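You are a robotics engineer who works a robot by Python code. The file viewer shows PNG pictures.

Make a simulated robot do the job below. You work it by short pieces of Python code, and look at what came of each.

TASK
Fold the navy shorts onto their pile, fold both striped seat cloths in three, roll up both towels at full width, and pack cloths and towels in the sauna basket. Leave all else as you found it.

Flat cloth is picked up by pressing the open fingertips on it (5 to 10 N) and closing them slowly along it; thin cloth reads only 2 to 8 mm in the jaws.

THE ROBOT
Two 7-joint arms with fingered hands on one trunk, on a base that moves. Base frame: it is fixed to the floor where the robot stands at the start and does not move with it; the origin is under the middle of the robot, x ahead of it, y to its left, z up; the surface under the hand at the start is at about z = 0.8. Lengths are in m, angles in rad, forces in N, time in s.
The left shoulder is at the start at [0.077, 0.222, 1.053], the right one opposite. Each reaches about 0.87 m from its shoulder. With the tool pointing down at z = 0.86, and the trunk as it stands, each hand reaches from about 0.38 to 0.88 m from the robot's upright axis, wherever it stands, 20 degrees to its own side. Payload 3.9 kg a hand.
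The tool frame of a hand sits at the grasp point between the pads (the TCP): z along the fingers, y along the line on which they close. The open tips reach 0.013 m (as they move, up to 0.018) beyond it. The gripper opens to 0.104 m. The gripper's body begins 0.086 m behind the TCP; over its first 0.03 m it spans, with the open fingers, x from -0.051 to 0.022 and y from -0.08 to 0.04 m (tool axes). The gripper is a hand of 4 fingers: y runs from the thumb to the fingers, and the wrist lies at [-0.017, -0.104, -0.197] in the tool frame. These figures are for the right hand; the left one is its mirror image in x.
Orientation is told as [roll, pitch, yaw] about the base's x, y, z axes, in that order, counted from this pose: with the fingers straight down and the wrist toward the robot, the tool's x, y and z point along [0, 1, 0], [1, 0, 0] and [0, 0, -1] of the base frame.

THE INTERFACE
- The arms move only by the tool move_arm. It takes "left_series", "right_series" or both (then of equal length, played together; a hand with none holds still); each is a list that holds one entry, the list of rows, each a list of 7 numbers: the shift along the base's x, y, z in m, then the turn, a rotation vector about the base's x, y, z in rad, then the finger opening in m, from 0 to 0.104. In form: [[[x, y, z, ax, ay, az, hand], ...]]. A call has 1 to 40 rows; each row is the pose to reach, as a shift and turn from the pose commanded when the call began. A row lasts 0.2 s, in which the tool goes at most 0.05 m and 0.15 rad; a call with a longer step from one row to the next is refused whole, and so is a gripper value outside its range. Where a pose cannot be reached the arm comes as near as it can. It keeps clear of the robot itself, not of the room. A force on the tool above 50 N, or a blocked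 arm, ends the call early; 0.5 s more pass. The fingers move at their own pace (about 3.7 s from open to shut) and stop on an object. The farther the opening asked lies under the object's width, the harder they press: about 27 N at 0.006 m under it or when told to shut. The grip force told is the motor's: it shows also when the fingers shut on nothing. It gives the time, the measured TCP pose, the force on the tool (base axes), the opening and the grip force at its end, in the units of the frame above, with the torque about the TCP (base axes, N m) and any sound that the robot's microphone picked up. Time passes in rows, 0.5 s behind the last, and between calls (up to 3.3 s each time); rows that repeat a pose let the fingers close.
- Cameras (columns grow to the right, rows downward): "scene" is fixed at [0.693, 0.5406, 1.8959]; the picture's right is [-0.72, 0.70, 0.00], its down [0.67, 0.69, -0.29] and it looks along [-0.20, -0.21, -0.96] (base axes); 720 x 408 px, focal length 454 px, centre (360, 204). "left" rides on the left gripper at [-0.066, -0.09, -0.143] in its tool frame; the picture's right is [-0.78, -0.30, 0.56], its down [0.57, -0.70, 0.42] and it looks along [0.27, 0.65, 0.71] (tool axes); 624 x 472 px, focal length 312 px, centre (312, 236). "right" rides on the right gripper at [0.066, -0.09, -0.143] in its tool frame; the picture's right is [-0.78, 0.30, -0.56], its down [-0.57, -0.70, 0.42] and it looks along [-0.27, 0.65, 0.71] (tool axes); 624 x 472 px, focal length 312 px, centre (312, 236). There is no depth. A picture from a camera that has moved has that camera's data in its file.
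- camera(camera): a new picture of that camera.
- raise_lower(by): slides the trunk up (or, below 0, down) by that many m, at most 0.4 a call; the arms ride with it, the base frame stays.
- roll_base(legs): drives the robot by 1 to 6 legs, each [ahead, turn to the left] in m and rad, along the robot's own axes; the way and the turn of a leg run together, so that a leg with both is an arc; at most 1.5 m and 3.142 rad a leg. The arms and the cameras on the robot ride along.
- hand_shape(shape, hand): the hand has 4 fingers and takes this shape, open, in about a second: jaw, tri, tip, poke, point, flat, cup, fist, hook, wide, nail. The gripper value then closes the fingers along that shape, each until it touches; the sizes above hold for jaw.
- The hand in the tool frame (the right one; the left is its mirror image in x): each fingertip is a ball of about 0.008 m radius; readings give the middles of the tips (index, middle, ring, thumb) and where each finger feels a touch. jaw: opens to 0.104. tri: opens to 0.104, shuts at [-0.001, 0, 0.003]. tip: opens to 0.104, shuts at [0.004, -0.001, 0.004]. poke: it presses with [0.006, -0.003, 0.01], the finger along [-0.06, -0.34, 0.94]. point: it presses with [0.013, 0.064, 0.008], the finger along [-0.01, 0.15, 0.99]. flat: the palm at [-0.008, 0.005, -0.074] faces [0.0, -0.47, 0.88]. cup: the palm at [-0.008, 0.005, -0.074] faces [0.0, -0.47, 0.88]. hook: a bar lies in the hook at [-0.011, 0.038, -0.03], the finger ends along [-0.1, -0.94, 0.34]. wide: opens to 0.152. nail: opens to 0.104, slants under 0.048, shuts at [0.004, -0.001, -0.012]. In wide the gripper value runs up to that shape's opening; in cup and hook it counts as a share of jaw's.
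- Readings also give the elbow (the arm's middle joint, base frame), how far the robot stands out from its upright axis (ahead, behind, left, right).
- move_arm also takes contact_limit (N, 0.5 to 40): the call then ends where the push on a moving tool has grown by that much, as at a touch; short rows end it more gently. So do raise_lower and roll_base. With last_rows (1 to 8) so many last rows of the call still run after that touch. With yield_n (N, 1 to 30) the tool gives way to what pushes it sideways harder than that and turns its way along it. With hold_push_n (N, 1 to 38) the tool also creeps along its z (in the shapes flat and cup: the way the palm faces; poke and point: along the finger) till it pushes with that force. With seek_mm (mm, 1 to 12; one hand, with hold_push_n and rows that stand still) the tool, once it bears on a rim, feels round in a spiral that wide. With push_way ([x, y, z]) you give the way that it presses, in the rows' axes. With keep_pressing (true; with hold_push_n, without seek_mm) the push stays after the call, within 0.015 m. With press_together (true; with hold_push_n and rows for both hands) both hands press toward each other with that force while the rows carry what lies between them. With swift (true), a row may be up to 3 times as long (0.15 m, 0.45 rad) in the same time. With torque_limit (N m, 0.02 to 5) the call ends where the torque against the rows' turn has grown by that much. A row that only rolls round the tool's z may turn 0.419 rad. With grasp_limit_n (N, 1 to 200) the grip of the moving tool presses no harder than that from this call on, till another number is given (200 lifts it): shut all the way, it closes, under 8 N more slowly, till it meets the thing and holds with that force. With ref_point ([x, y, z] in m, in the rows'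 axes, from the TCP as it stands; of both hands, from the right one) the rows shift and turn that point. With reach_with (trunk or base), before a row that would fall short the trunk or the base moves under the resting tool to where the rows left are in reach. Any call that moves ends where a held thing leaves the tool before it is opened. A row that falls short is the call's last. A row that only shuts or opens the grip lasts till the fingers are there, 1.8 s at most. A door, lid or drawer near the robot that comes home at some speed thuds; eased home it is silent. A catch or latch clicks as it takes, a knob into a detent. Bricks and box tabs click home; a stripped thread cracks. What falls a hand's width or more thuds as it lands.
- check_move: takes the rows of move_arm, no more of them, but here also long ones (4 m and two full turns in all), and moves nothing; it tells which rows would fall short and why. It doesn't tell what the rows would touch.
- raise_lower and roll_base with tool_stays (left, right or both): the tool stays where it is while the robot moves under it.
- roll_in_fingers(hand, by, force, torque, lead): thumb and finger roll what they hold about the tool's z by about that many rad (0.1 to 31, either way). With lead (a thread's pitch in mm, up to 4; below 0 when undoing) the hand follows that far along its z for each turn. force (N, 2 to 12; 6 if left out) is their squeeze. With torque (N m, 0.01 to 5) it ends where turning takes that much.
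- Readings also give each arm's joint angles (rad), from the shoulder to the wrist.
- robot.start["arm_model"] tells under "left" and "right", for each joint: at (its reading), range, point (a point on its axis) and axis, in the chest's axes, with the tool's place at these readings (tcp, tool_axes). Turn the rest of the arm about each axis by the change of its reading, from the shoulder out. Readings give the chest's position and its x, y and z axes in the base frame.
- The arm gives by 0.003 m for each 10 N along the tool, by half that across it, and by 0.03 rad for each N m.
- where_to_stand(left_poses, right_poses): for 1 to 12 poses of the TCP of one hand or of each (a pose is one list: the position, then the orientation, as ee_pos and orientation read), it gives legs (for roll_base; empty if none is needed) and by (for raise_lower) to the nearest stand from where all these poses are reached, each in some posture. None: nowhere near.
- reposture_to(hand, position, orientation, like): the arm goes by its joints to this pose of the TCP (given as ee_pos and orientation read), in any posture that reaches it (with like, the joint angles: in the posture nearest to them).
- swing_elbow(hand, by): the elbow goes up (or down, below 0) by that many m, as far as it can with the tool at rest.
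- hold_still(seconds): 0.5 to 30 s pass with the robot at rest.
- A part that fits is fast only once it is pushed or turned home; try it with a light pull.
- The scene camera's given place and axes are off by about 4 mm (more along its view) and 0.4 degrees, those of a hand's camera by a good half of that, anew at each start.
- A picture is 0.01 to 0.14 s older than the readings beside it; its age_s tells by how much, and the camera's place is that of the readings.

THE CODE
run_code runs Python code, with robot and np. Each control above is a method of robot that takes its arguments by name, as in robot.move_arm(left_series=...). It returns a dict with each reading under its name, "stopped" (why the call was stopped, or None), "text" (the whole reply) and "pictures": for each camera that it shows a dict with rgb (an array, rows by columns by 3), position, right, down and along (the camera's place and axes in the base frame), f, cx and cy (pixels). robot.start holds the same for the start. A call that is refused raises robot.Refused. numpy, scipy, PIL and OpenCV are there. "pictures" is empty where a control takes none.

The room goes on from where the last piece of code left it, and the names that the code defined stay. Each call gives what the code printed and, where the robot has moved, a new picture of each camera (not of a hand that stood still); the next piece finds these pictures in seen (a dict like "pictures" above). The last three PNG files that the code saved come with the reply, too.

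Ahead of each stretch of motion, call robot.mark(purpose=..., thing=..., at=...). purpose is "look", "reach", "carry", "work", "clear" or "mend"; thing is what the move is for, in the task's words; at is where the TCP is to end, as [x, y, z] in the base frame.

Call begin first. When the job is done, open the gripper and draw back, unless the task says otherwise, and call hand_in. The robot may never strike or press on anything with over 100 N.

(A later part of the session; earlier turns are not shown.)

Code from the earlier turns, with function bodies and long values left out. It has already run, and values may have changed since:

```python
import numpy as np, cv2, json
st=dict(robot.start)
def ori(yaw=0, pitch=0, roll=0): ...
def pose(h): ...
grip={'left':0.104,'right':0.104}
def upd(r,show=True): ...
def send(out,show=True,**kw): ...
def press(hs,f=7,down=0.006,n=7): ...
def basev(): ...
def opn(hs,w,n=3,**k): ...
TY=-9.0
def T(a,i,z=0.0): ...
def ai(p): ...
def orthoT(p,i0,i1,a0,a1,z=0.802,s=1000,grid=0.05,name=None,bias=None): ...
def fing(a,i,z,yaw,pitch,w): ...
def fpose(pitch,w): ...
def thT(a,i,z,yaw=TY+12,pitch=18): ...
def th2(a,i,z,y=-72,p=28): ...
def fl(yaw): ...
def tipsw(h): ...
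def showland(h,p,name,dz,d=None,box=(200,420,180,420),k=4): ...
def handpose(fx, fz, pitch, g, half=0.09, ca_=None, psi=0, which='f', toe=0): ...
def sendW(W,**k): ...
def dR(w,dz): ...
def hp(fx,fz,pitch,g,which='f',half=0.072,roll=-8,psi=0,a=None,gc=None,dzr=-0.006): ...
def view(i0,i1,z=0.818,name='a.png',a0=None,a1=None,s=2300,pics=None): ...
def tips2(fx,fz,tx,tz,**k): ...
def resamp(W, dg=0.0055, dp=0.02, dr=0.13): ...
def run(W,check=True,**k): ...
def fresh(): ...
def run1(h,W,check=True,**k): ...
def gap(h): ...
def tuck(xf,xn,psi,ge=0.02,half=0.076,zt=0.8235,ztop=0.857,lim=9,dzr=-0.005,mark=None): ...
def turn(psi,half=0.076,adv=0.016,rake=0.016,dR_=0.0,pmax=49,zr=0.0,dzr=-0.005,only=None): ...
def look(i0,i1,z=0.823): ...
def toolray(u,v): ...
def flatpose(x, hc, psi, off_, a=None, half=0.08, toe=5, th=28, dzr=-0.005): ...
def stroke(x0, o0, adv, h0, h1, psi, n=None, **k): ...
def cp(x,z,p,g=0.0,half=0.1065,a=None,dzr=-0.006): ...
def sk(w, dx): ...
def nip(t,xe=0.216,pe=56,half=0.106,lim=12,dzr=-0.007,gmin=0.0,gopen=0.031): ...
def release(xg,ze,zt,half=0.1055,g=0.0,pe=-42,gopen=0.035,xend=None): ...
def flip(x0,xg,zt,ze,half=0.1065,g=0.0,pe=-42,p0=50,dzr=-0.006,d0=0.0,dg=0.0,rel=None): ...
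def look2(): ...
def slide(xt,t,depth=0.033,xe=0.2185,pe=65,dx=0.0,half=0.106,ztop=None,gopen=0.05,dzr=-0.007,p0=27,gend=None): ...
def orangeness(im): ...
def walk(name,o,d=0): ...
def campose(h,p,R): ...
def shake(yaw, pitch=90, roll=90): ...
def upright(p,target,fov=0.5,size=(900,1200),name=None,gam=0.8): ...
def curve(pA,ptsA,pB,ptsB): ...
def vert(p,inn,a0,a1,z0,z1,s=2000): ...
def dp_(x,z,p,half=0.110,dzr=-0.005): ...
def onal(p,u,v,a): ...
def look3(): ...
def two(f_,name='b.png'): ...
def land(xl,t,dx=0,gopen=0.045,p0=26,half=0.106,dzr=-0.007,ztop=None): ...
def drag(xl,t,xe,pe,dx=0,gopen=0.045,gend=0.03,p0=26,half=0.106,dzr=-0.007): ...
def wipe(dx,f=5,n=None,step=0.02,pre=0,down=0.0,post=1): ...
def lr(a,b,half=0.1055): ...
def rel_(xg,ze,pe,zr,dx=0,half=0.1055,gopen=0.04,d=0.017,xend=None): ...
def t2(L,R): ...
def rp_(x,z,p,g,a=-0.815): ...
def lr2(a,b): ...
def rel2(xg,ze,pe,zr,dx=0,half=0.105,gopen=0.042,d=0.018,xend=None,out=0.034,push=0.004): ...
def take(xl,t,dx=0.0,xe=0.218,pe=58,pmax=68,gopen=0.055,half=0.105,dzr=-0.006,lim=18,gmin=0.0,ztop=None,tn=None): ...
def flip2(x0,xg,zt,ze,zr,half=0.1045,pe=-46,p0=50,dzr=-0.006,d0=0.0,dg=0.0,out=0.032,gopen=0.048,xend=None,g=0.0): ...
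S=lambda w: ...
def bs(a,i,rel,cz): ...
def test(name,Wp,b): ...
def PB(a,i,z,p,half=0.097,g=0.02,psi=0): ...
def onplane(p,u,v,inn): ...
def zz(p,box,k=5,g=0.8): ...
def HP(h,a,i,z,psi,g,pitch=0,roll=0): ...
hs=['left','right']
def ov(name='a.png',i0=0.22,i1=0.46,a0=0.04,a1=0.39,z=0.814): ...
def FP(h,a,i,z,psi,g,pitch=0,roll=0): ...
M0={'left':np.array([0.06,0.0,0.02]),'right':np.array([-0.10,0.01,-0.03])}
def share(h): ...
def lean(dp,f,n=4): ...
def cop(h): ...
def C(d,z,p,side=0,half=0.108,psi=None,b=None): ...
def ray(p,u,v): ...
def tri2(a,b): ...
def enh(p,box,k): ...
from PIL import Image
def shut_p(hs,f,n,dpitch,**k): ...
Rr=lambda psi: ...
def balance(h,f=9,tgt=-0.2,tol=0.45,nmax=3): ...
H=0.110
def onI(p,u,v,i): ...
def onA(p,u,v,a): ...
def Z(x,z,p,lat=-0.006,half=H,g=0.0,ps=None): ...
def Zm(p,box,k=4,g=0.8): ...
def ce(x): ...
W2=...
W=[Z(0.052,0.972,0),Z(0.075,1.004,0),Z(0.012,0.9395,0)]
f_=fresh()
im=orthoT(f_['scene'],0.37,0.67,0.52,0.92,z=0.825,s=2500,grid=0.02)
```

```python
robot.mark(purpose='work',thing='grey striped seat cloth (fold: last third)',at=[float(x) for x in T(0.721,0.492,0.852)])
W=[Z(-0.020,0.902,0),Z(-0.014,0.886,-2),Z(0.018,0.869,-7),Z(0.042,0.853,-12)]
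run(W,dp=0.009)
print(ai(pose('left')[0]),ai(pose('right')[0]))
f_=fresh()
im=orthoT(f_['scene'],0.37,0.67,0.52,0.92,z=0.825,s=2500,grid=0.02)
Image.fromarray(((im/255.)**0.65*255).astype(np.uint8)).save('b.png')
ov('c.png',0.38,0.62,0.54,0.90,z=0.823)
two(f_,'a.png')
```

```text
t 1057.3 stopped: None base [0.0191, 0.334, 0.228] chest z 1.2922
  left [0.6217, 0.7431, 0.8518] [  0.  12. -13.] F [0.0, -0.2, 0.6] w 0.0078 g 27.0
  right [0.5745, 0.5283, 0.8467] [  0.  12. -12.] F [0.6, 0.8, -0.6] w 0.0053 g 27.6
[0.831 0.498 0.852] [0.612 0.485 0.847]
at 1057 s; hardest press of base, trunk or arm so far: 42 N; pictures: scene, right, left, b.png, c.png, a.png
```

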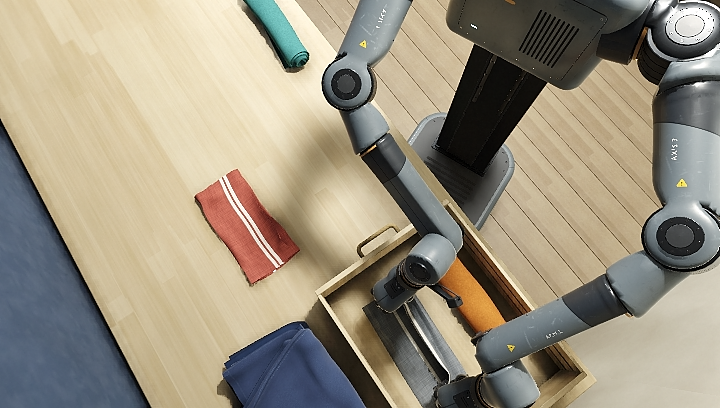

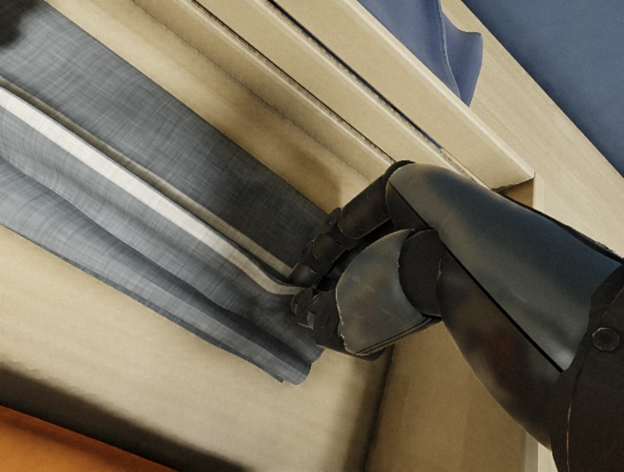

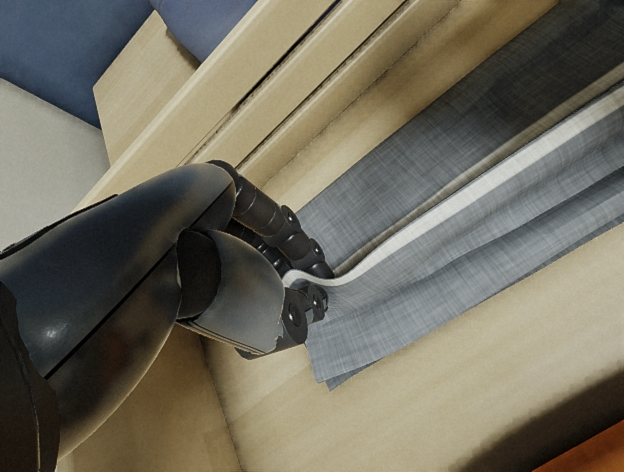

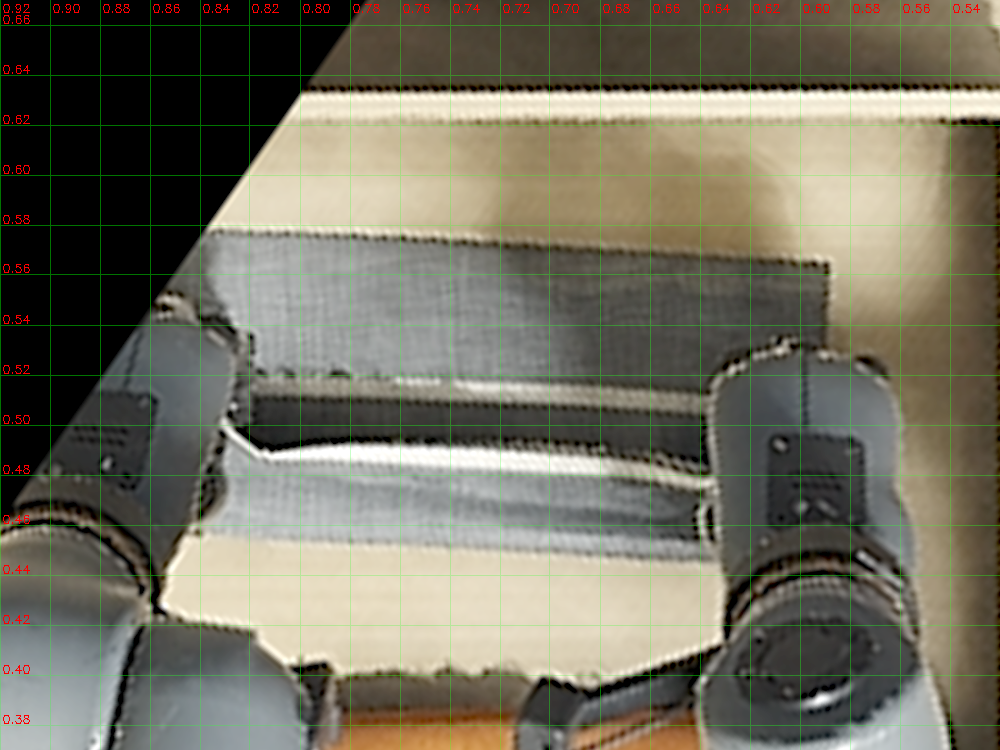

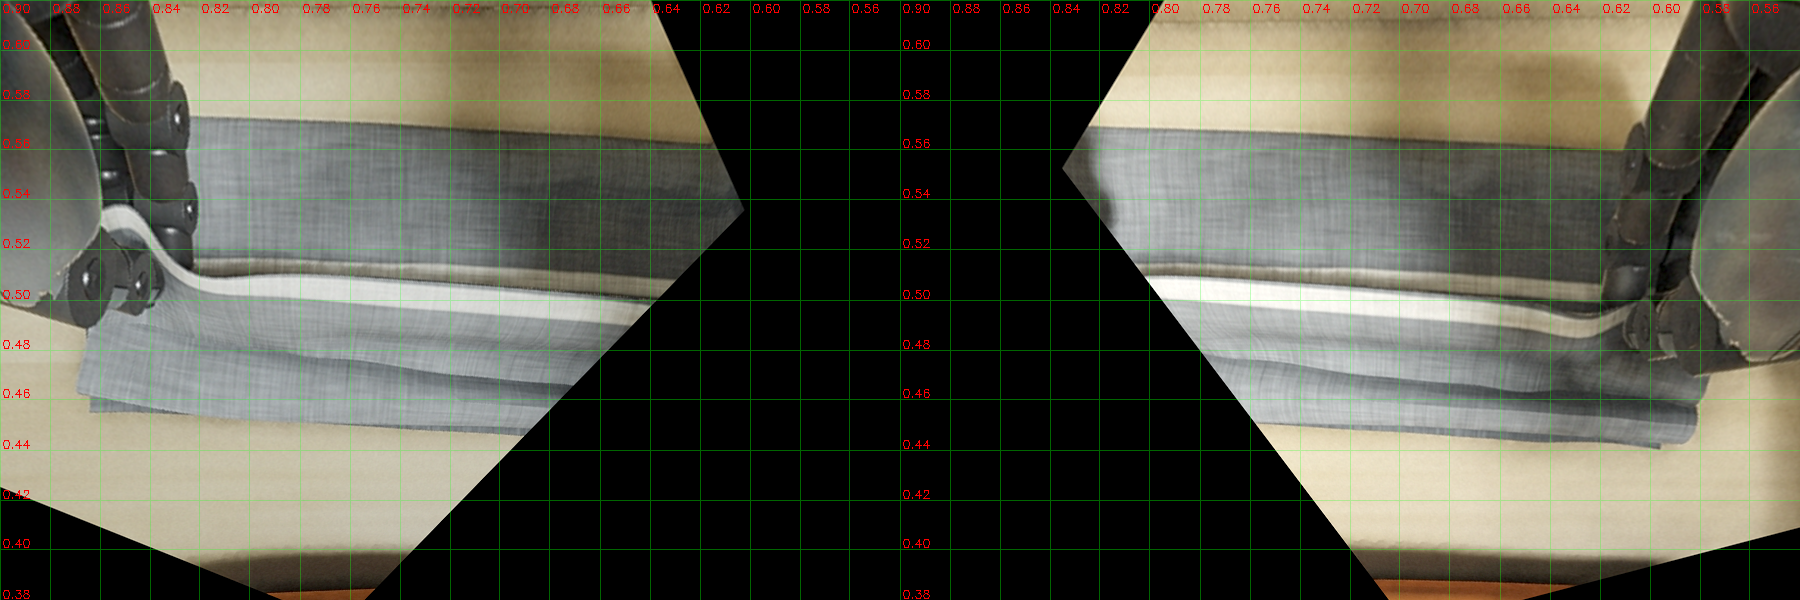

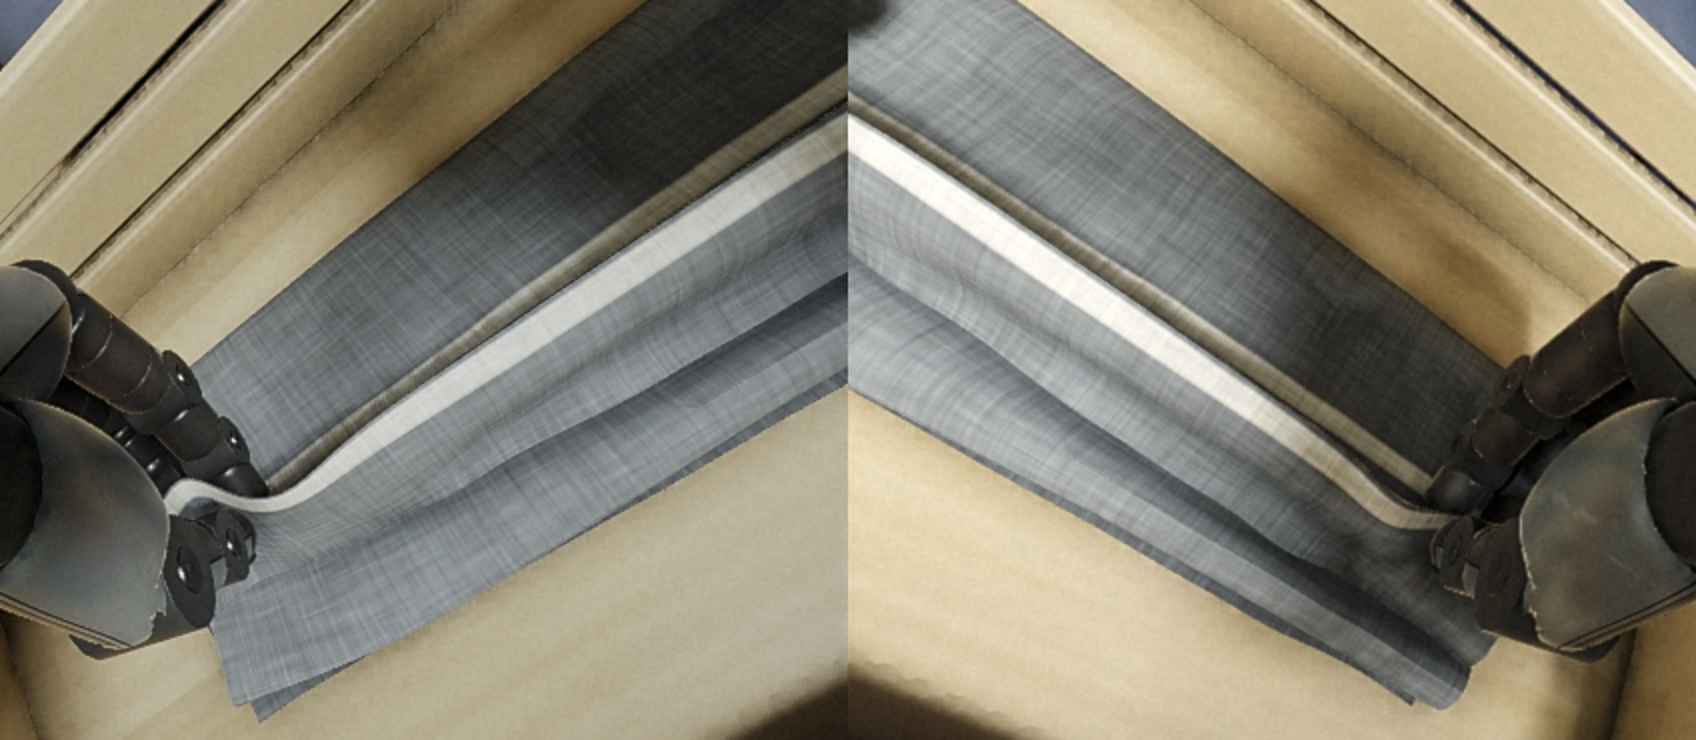

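```python
W=[Z(0.054,0.844,-14,ps=-3),Z(0.063,0.838,-15,ps=-2.5)]
run(W,dp=0.008)
robot.mark(purpose='clear',thing='grey striped seat cloth',at=[float(x) for x in T(0.72,0.50,0.86)])
opn(hs,0.022)
W=[Z(0.072,0.843,-10,g=0.022,ps=-2.5),Z(0.072,0.865,-4,g=0.022,ps=-3),Z(0.04,0.868,0,g=0.02,ps=-3.5,half=0.095)]
run(W,dp=0.012)
print(ai(pose('left')[0]),ai(pose('right')[0]))
f_=fresh()
im=orthoT(f_['scene'],0.37,0.67,0.52,0.92,z=0.825,s=2500,grid=0.02)
Image.fromarray(((im/255.)**0.65*255).astype(np.uint8)).save('b.png')
ov('c.png',0.42,0.60,0.56,0.89,z=0.826)
two(f_,'a.png')
```

```text
t 1058.7 stopped: None base [0.0191, 0.334, 0.228] chest z 1.2922
  left [0.6412, 0.7397, 0.8385] [  0.  15. -12.] F [0.0, -0.4, 0.7] w 0.0078 g 26.7
  right [0.5962, 0.5238, 0.832] [  0.  15. -11.] F [0.2, 0.5, -0.3] w 0.0053 g 27.4
t 1062.2 stopped: None base [0.0191, 0.334, 0.228] chest z 1.2933
  left [0.617, 0.73, 0.8673] [  0.  -0. -12.] F [0.1, -0.3, 0.2] w 0.0202 g 0.0
  right [0.576, 0.543, 0.8616] [ -0.   0. -12.] F [0.3, 0.6, -0.6] w 0.0187 g 0.2
[0.817 0.496 0.867] [0.626 0.484 0.862]
at 1062 s; hardest press of base, trunk or arm so far: 42 N; pictures: scene, right, left, b.png, c.png, a.png
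```

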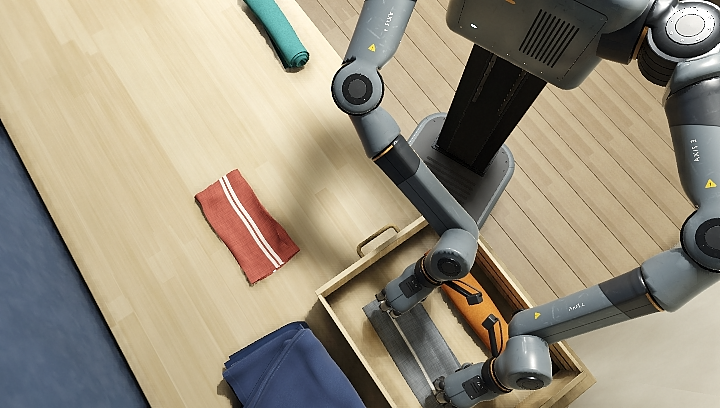

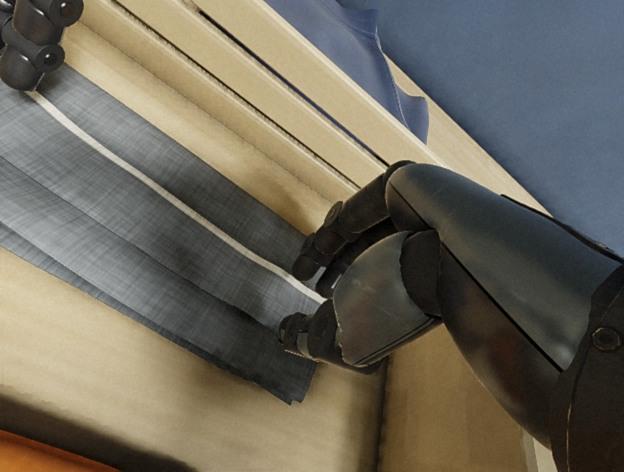

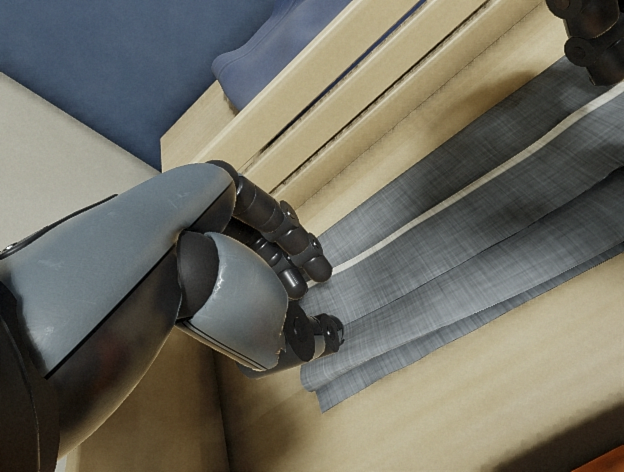

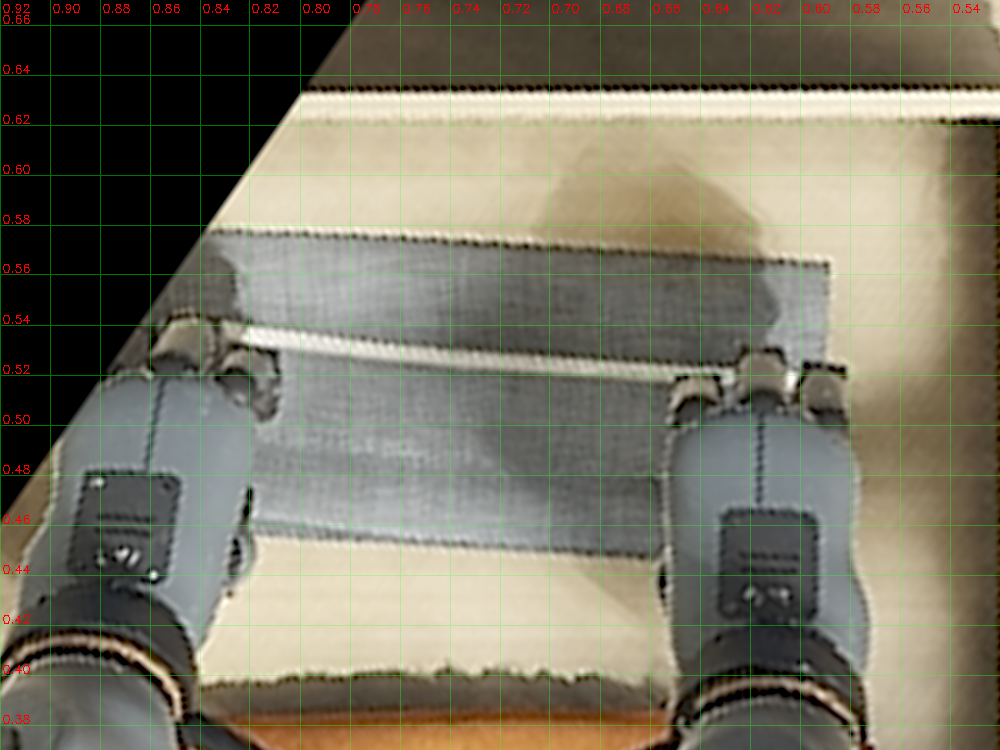

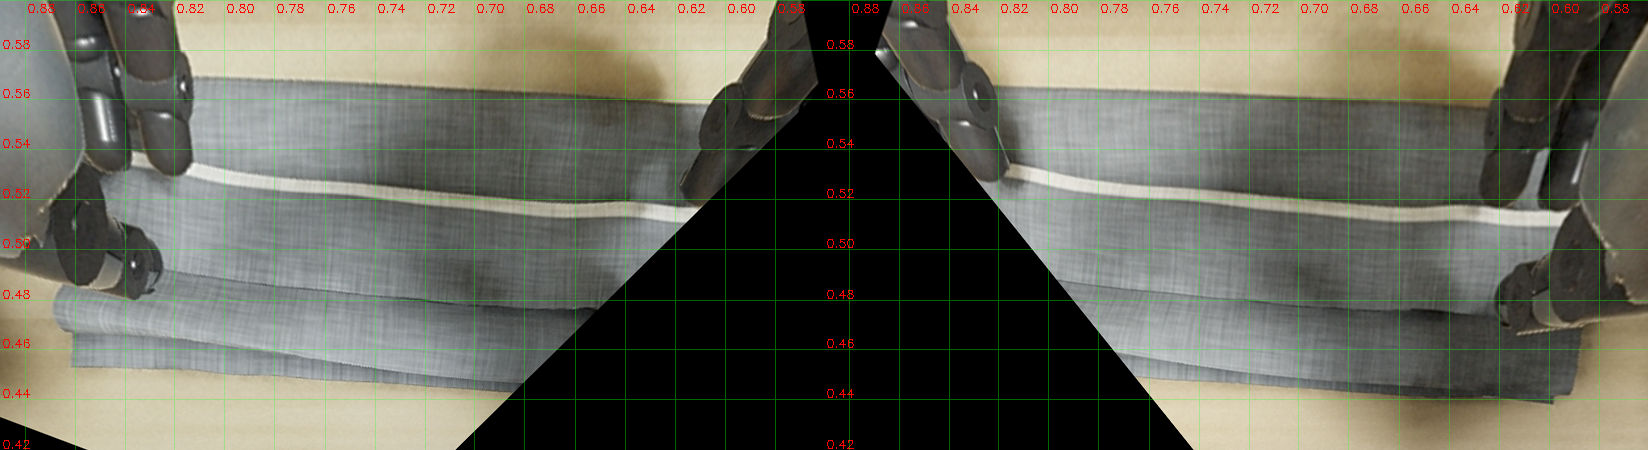

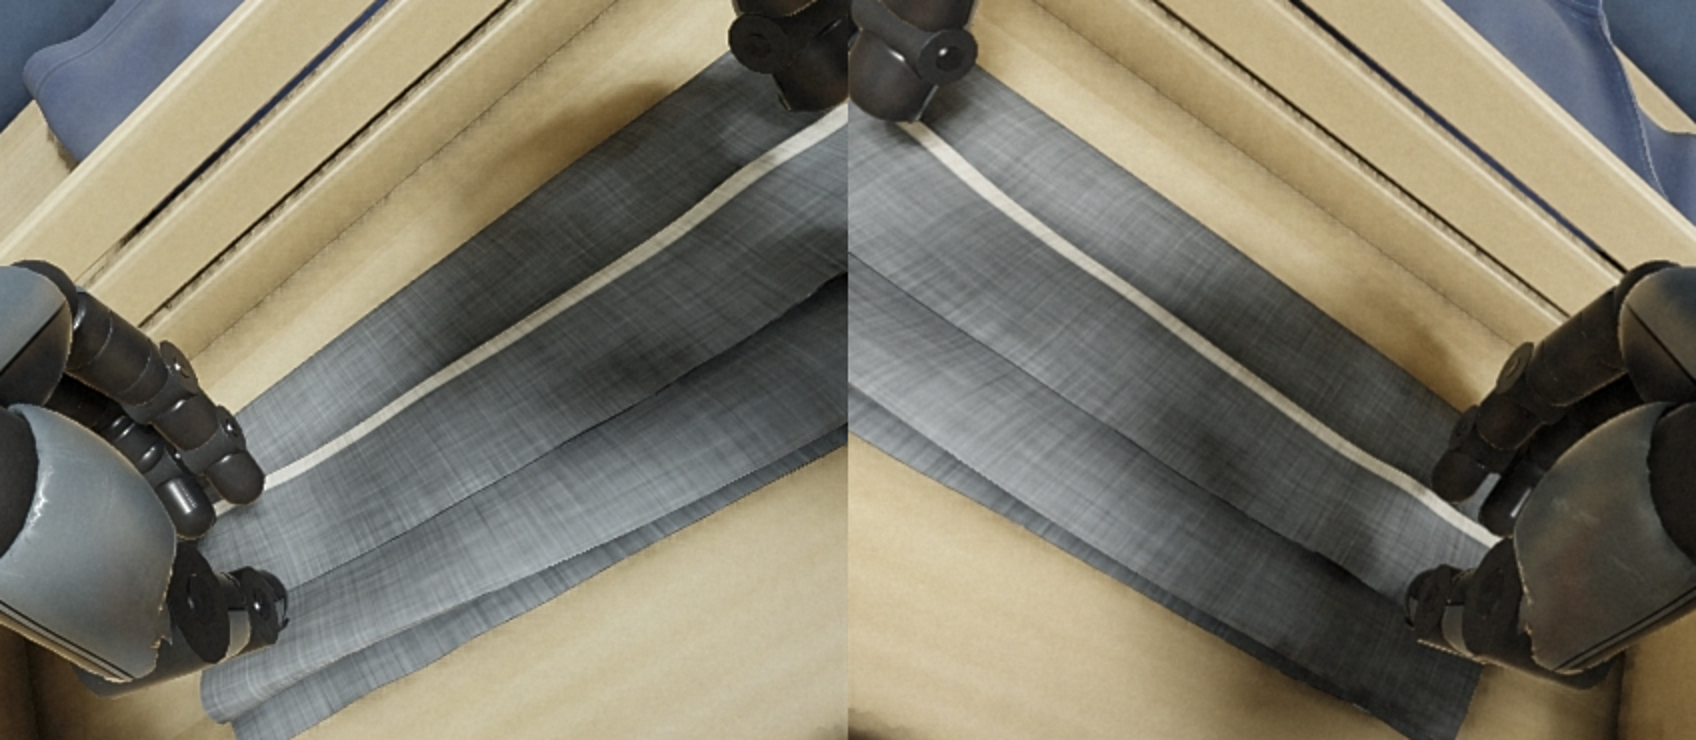

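```python
robot.mark(purpose='mend',thing='grey striped seat cloth (stroke the lip open)',at=[float(x) for x in T(0.72,0.482,0.835)])
def LR(aL,iL,aR,iR,z,g,p,psi=-3.5): return (HP('left',aL,iL,z,psi,g,p),HP('right',aR,iR,z,psi,g,p))
run([LR(0.812,0.490,0.632,0.476,0.845,0.0205,4.5)],dp=0.012)
for h in hs:M0[h]=np.array(st[h+'_moment'])
f_=fresh()
showland('left',f_['left'],'a.png',0.825,box=(200,440,190,430),k=4)
showland('right',f_['right'],'b.png',0.819,box=(184,424,190,430),k=4)
```

```text
t 1063.4 stopped: None base [0.0191, 0.334, 0.228] chest z 1.2933
  left [0.6109, 0.7255, 0.8453] [ -0.  -4. -13.] F [0.0, -0.7, 0.1] w 0.0202 g 0.0
  right [0.5682, 0.5503, 0.8389] [  0.  -4. -12.] F [0.6, 0.9, -0.6] w 0.0189 g 0.0
left [0.803 0.508 0.843]
left [0.822 0.51  0.843]
left [0.842 0.51  0.847]
left [0.814 0.472 0.84 ]
right [0.64  0.494 0.836]
right [0.62  0.493 0.836]
right [0.6   0.492 0.84 ]
right [0.634 0.457 0.835]
at 1063 s; hardest press of base, trunk or arm so far: 42 N; pictures: scene, right, left, a.png, b.png
```

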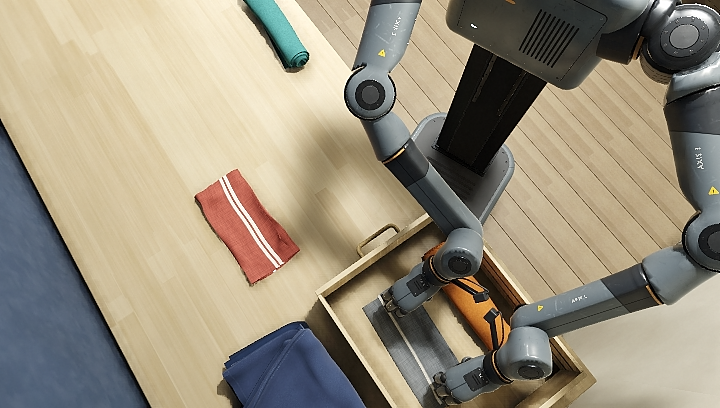

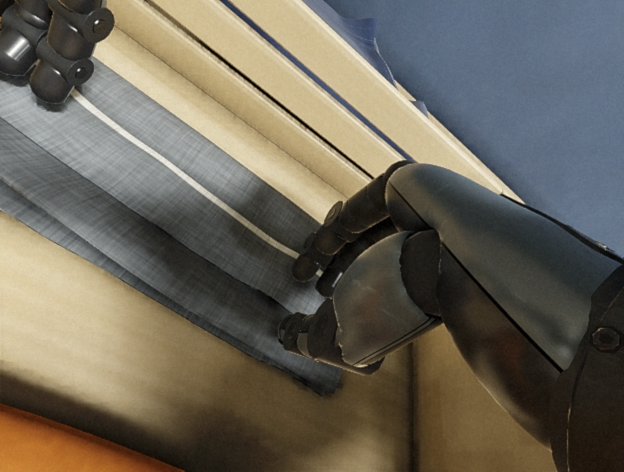

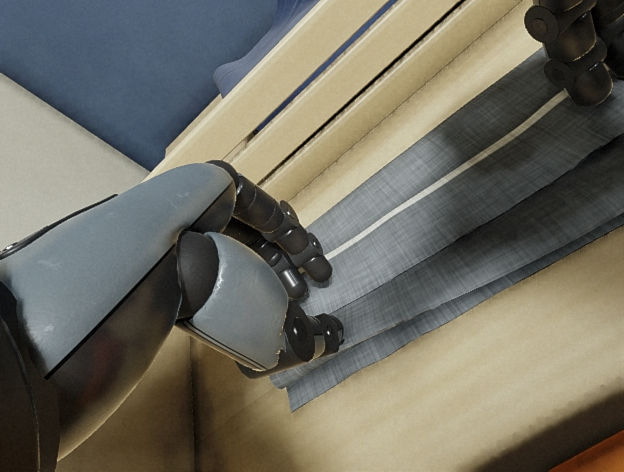

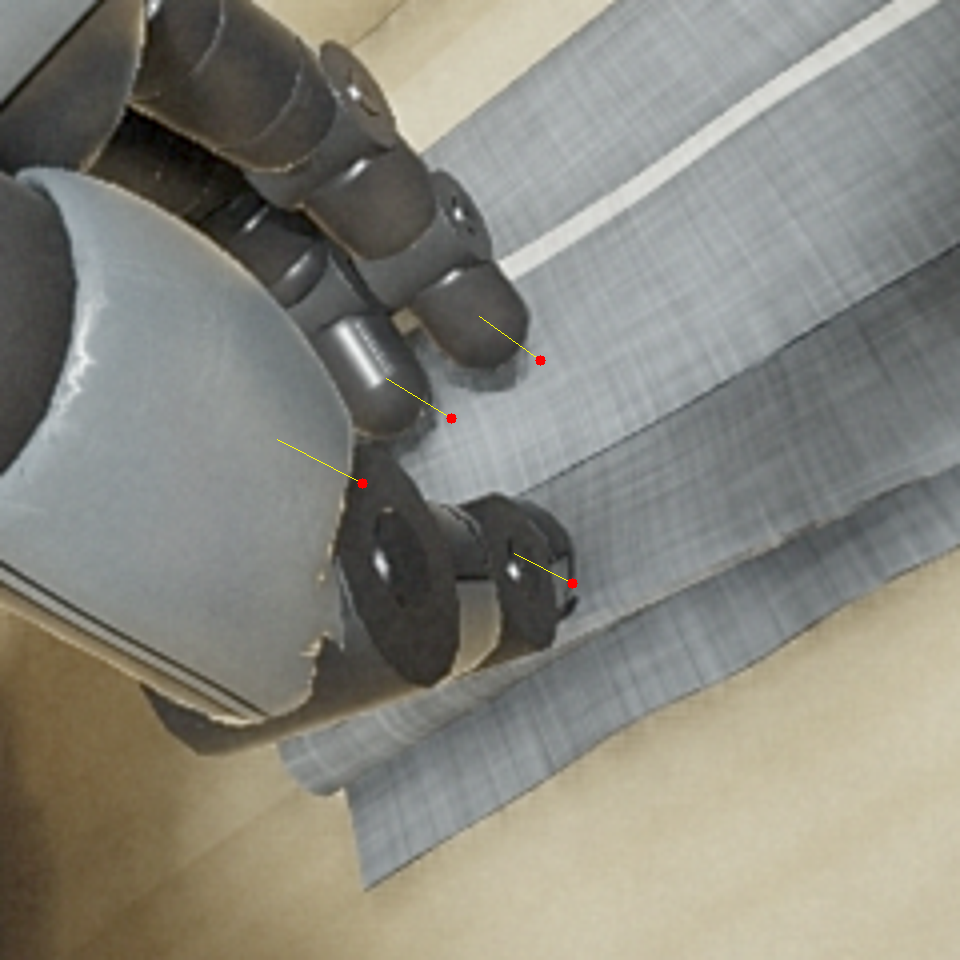

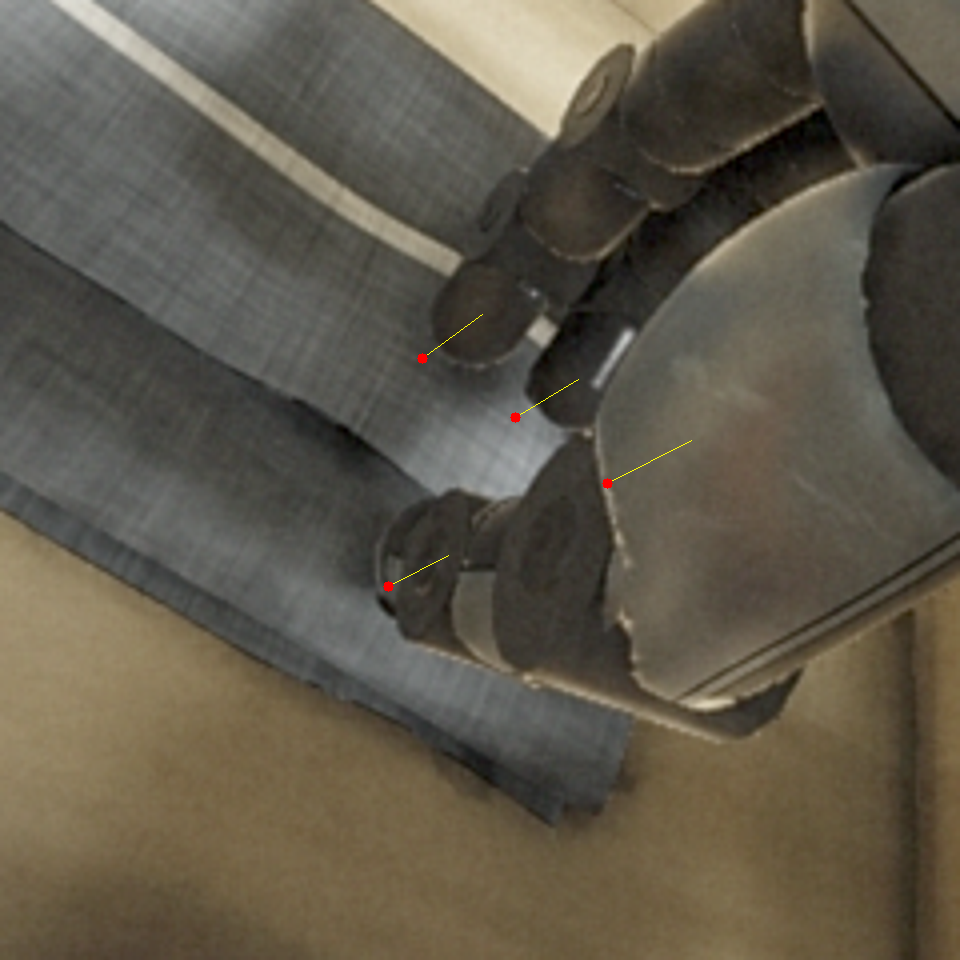

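```python
run([LR(0.812,0.488,0.632,0.473,0.842,0.0145,4.5)],dp=0.012)
print([st[h+'_gripper_width'] for h in hs])
for h in hs:grip[h]=max(grip[h],st[h+'_gripper_width']+0.0005)
press(hs,f=4,down=0.006,n=6)
for h in hs:print(h,share(h),round(cop(h),2),ai(pose(h)[0]),np.array(st[h+'_fingertips']).round(4).tolist())
```

```text
t 1064.3 stopped: None base [0.0191, 0.334, 0.228] chest z 1.2933
  left [0.6087, 0.7265, 0.8424] [ -0.  -4. -13.] F [-0.3, -0.7, 0.2] w 0.0147 g 0.0
  right [0.5655, 0.5512, 0.8358] [ -0.  -4. -13.] F [0.2, 0.5, -0.6] w 0.0128 g 0.1
[0.0147, 0.0128]
t 1065.9 stopped: None base [0.0191, 0.334, 0.228] chest z 1.2933
  left [0.6084, 0.7262, 0.8286] [ -0.  -5. -13.] F [0.2, 0.1, 2.6] w 0.0151 g 0.0
  right [0.5659, 0.5513, 0.8226] [  0.  -4. -13.] F [-0.1, 0.0, 4.2] w 0.0143 g 0.1
left F 2.6, centre of press -13 mm ahead of TCP (tips at +-16) -0.85 [0.812 0.488 0.829] [[-0.008, 0.0149, 0.004], [0.0109, 0.0144, 0.0044], [0.0312, 0.0155, 0.0003], [-0.0001, -0.0157, 0.0025]]
right F 4.2, centre of press -12 mm ahead of TCP (tips at +-15) -0.77 [0.633 0.473 0.823] [[0.0082, 0.0147, 0.0044], [-0.0114, 0.0152, 0.0041], [-0.0308, 0.0149, 0.0001], [0.0008, -0.0162, 0.0034]]
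at 1066 s; hardest press of base, trunk or arm so far: 42 N; pictures: scene, right, left
```

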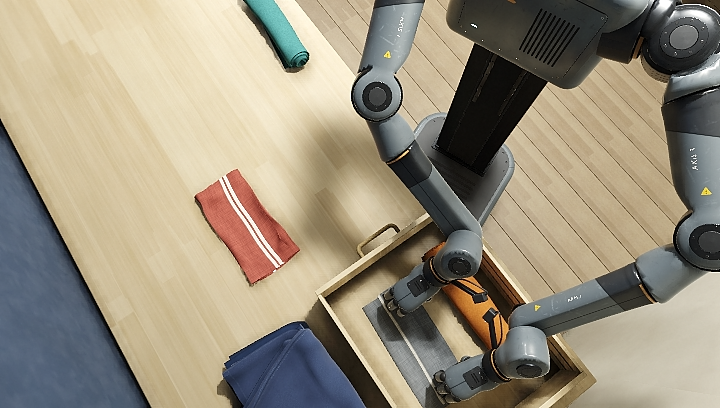

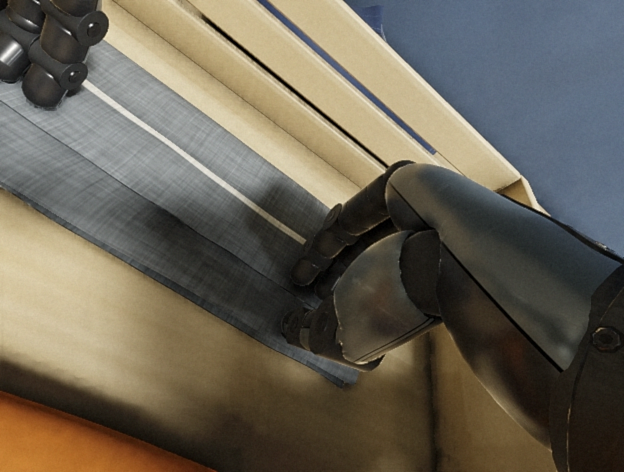

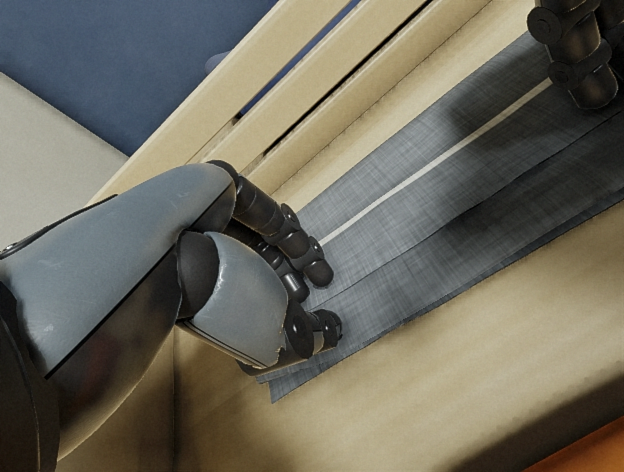

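```python
def spread_t(hs,ws,ps,f=4,psi=-3.5,dL=0.6):
    S_={}
    for h in hs:
        p,R=pose(h);w0=grip[h];Tp=p+R@np.array([0,-(w0/2+0.008),0.003]);seq=[]
        for w,pt in zip(ws,ps):
            Rn=ori(TY+psi,pt+(dL if h=='left' else 0));seq.append((Tp-Rn@np.array([0,-(w/2+0.008),0.003]),Rn,float(w)))
        S_[h]=seq+[seq[-1]]*2
    return send(S_,hold_push_n=f)
ws=np.linspace(0.015,0.047,7)[1:];ps=np.interp(ws,[0.015,0.034,0.05],[3.4,1.4,1.0])
spread_t(hs,ws,ps)
for h in hs:print(h,share(h),round(cop(h),2),ai(pose(h)[0]),grip[h])
f_=fresh()
ov('c.png',0.42,0.60,0.56,0.89,z=0.822)
two(f_,'a.png')
```

```text
t 1068.0 stopped: None base [0.0191, 0.334, 0.228] chest z 1.2933
  left [0.6263, 0.7213, 0.827] [  0.  -2. -12.] F [0.4, -1.4, 3.5] w 0.0317 g 9.0
  right [0.5835, 0.547, 0.8203] [ -0.  -1. -12.] F [1.3, 1.4, 2.5] w 0.0296 g 8.6
left F 3.5, centre of press 19 mm ahead of TCP (tips at +-32) 0.6 [0.81  0.506 0.827] 0.047
right F 2.5, centre of press 20 mm ahead of TCP (tips at +-32) 0.65 [0.631 0.491 0.82 ] 0.047
at 1069 s; hardest press of base, trunk or arm so far: 42 N; pictures: scene, right, left, c.png, a.png
```

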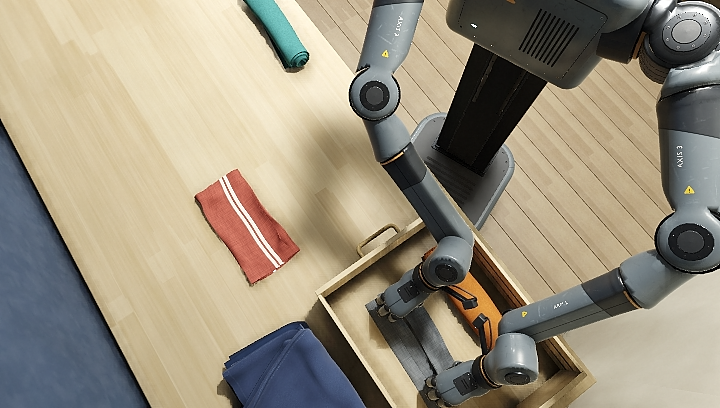

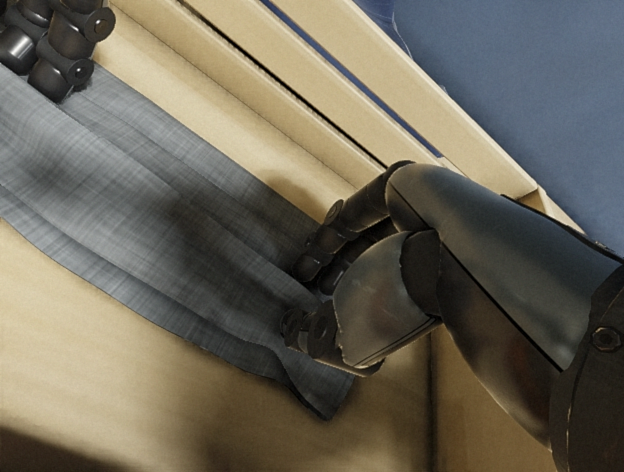

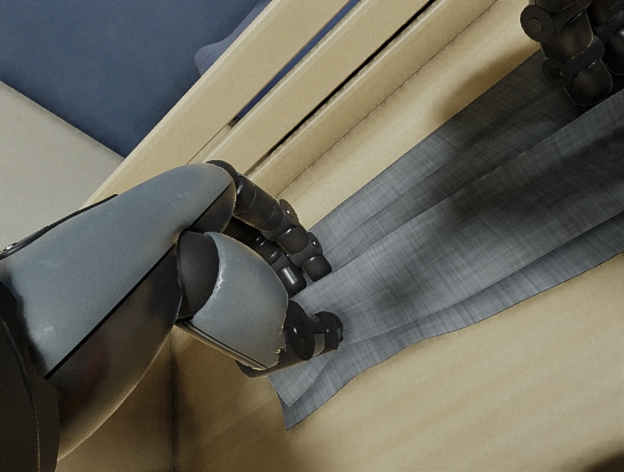

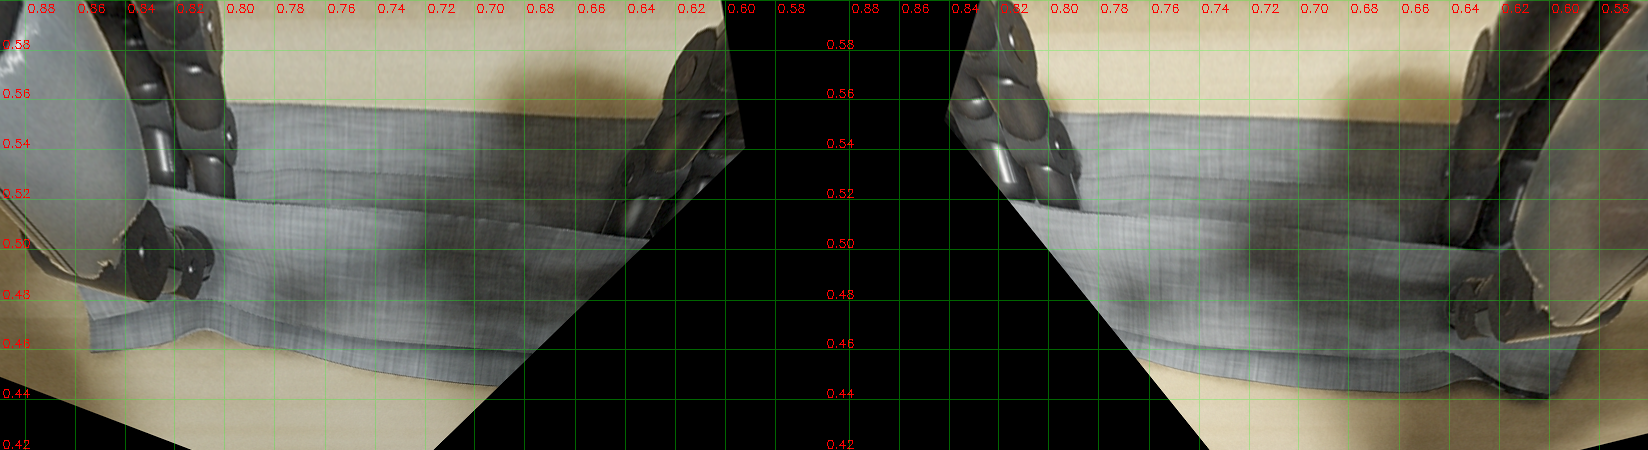

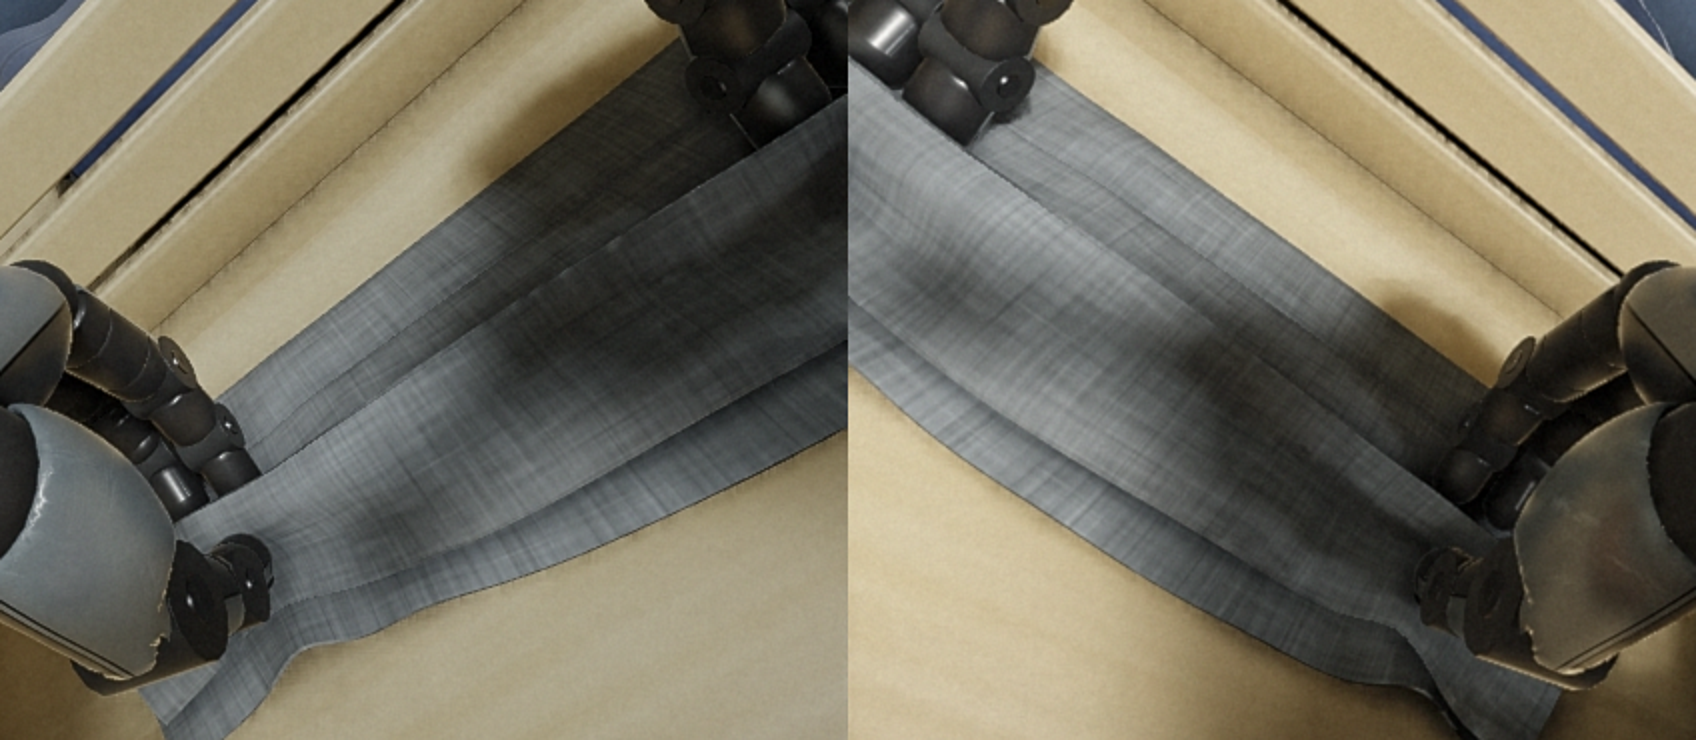

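```python
r=upd(robot.hold_still(seconds=0.5))
for h in hs:print(h,np.array(st[h+'_fingertips']).round(4).tolist())
print([l for l in r['text'].split('\n') if 'touch' in l])
f_=fresh()
a=Zm(f_['left'],(240,480,160,440),4);b=Zm(f_['right'],(144,384,160,440),4)
Image.fromarray(np.hstack([ce(a),ce(b)])).save('a.png')
```

```text
t 1069.7 stopped: None base [0.0191, 0.334, 0.228] chest z 1.2932
  left [0.6254, 0.7219, 0.8282] [  0.  -2. -12.] F [1.0, -1.1, 4.2] w 0.0218 g 0.6
  right [0.5832, 0.547, 0.8215] [  0.  -2. -12.] F [0.9, 0.4, 3.9] w 0.0229 g 0.2
left [[-0.008, 0.0175, 0.0026], [0.0115, 0.0205, 0.0041], [0.0307, 0.0145, -0.0002], [-0.0001, -0.017, 0.0031]]
right [[0.0075, 0.0175, 0.0039], [-0.011, 0.0199, 0.0028], [-0.0315, 0.0136, -0.0005], [-0.0005, -0.0174, 0.0021]]
[]
at 1070 s; hardest press of base, trunk or arm so far: 42 N; pictures: scene, a.png
```

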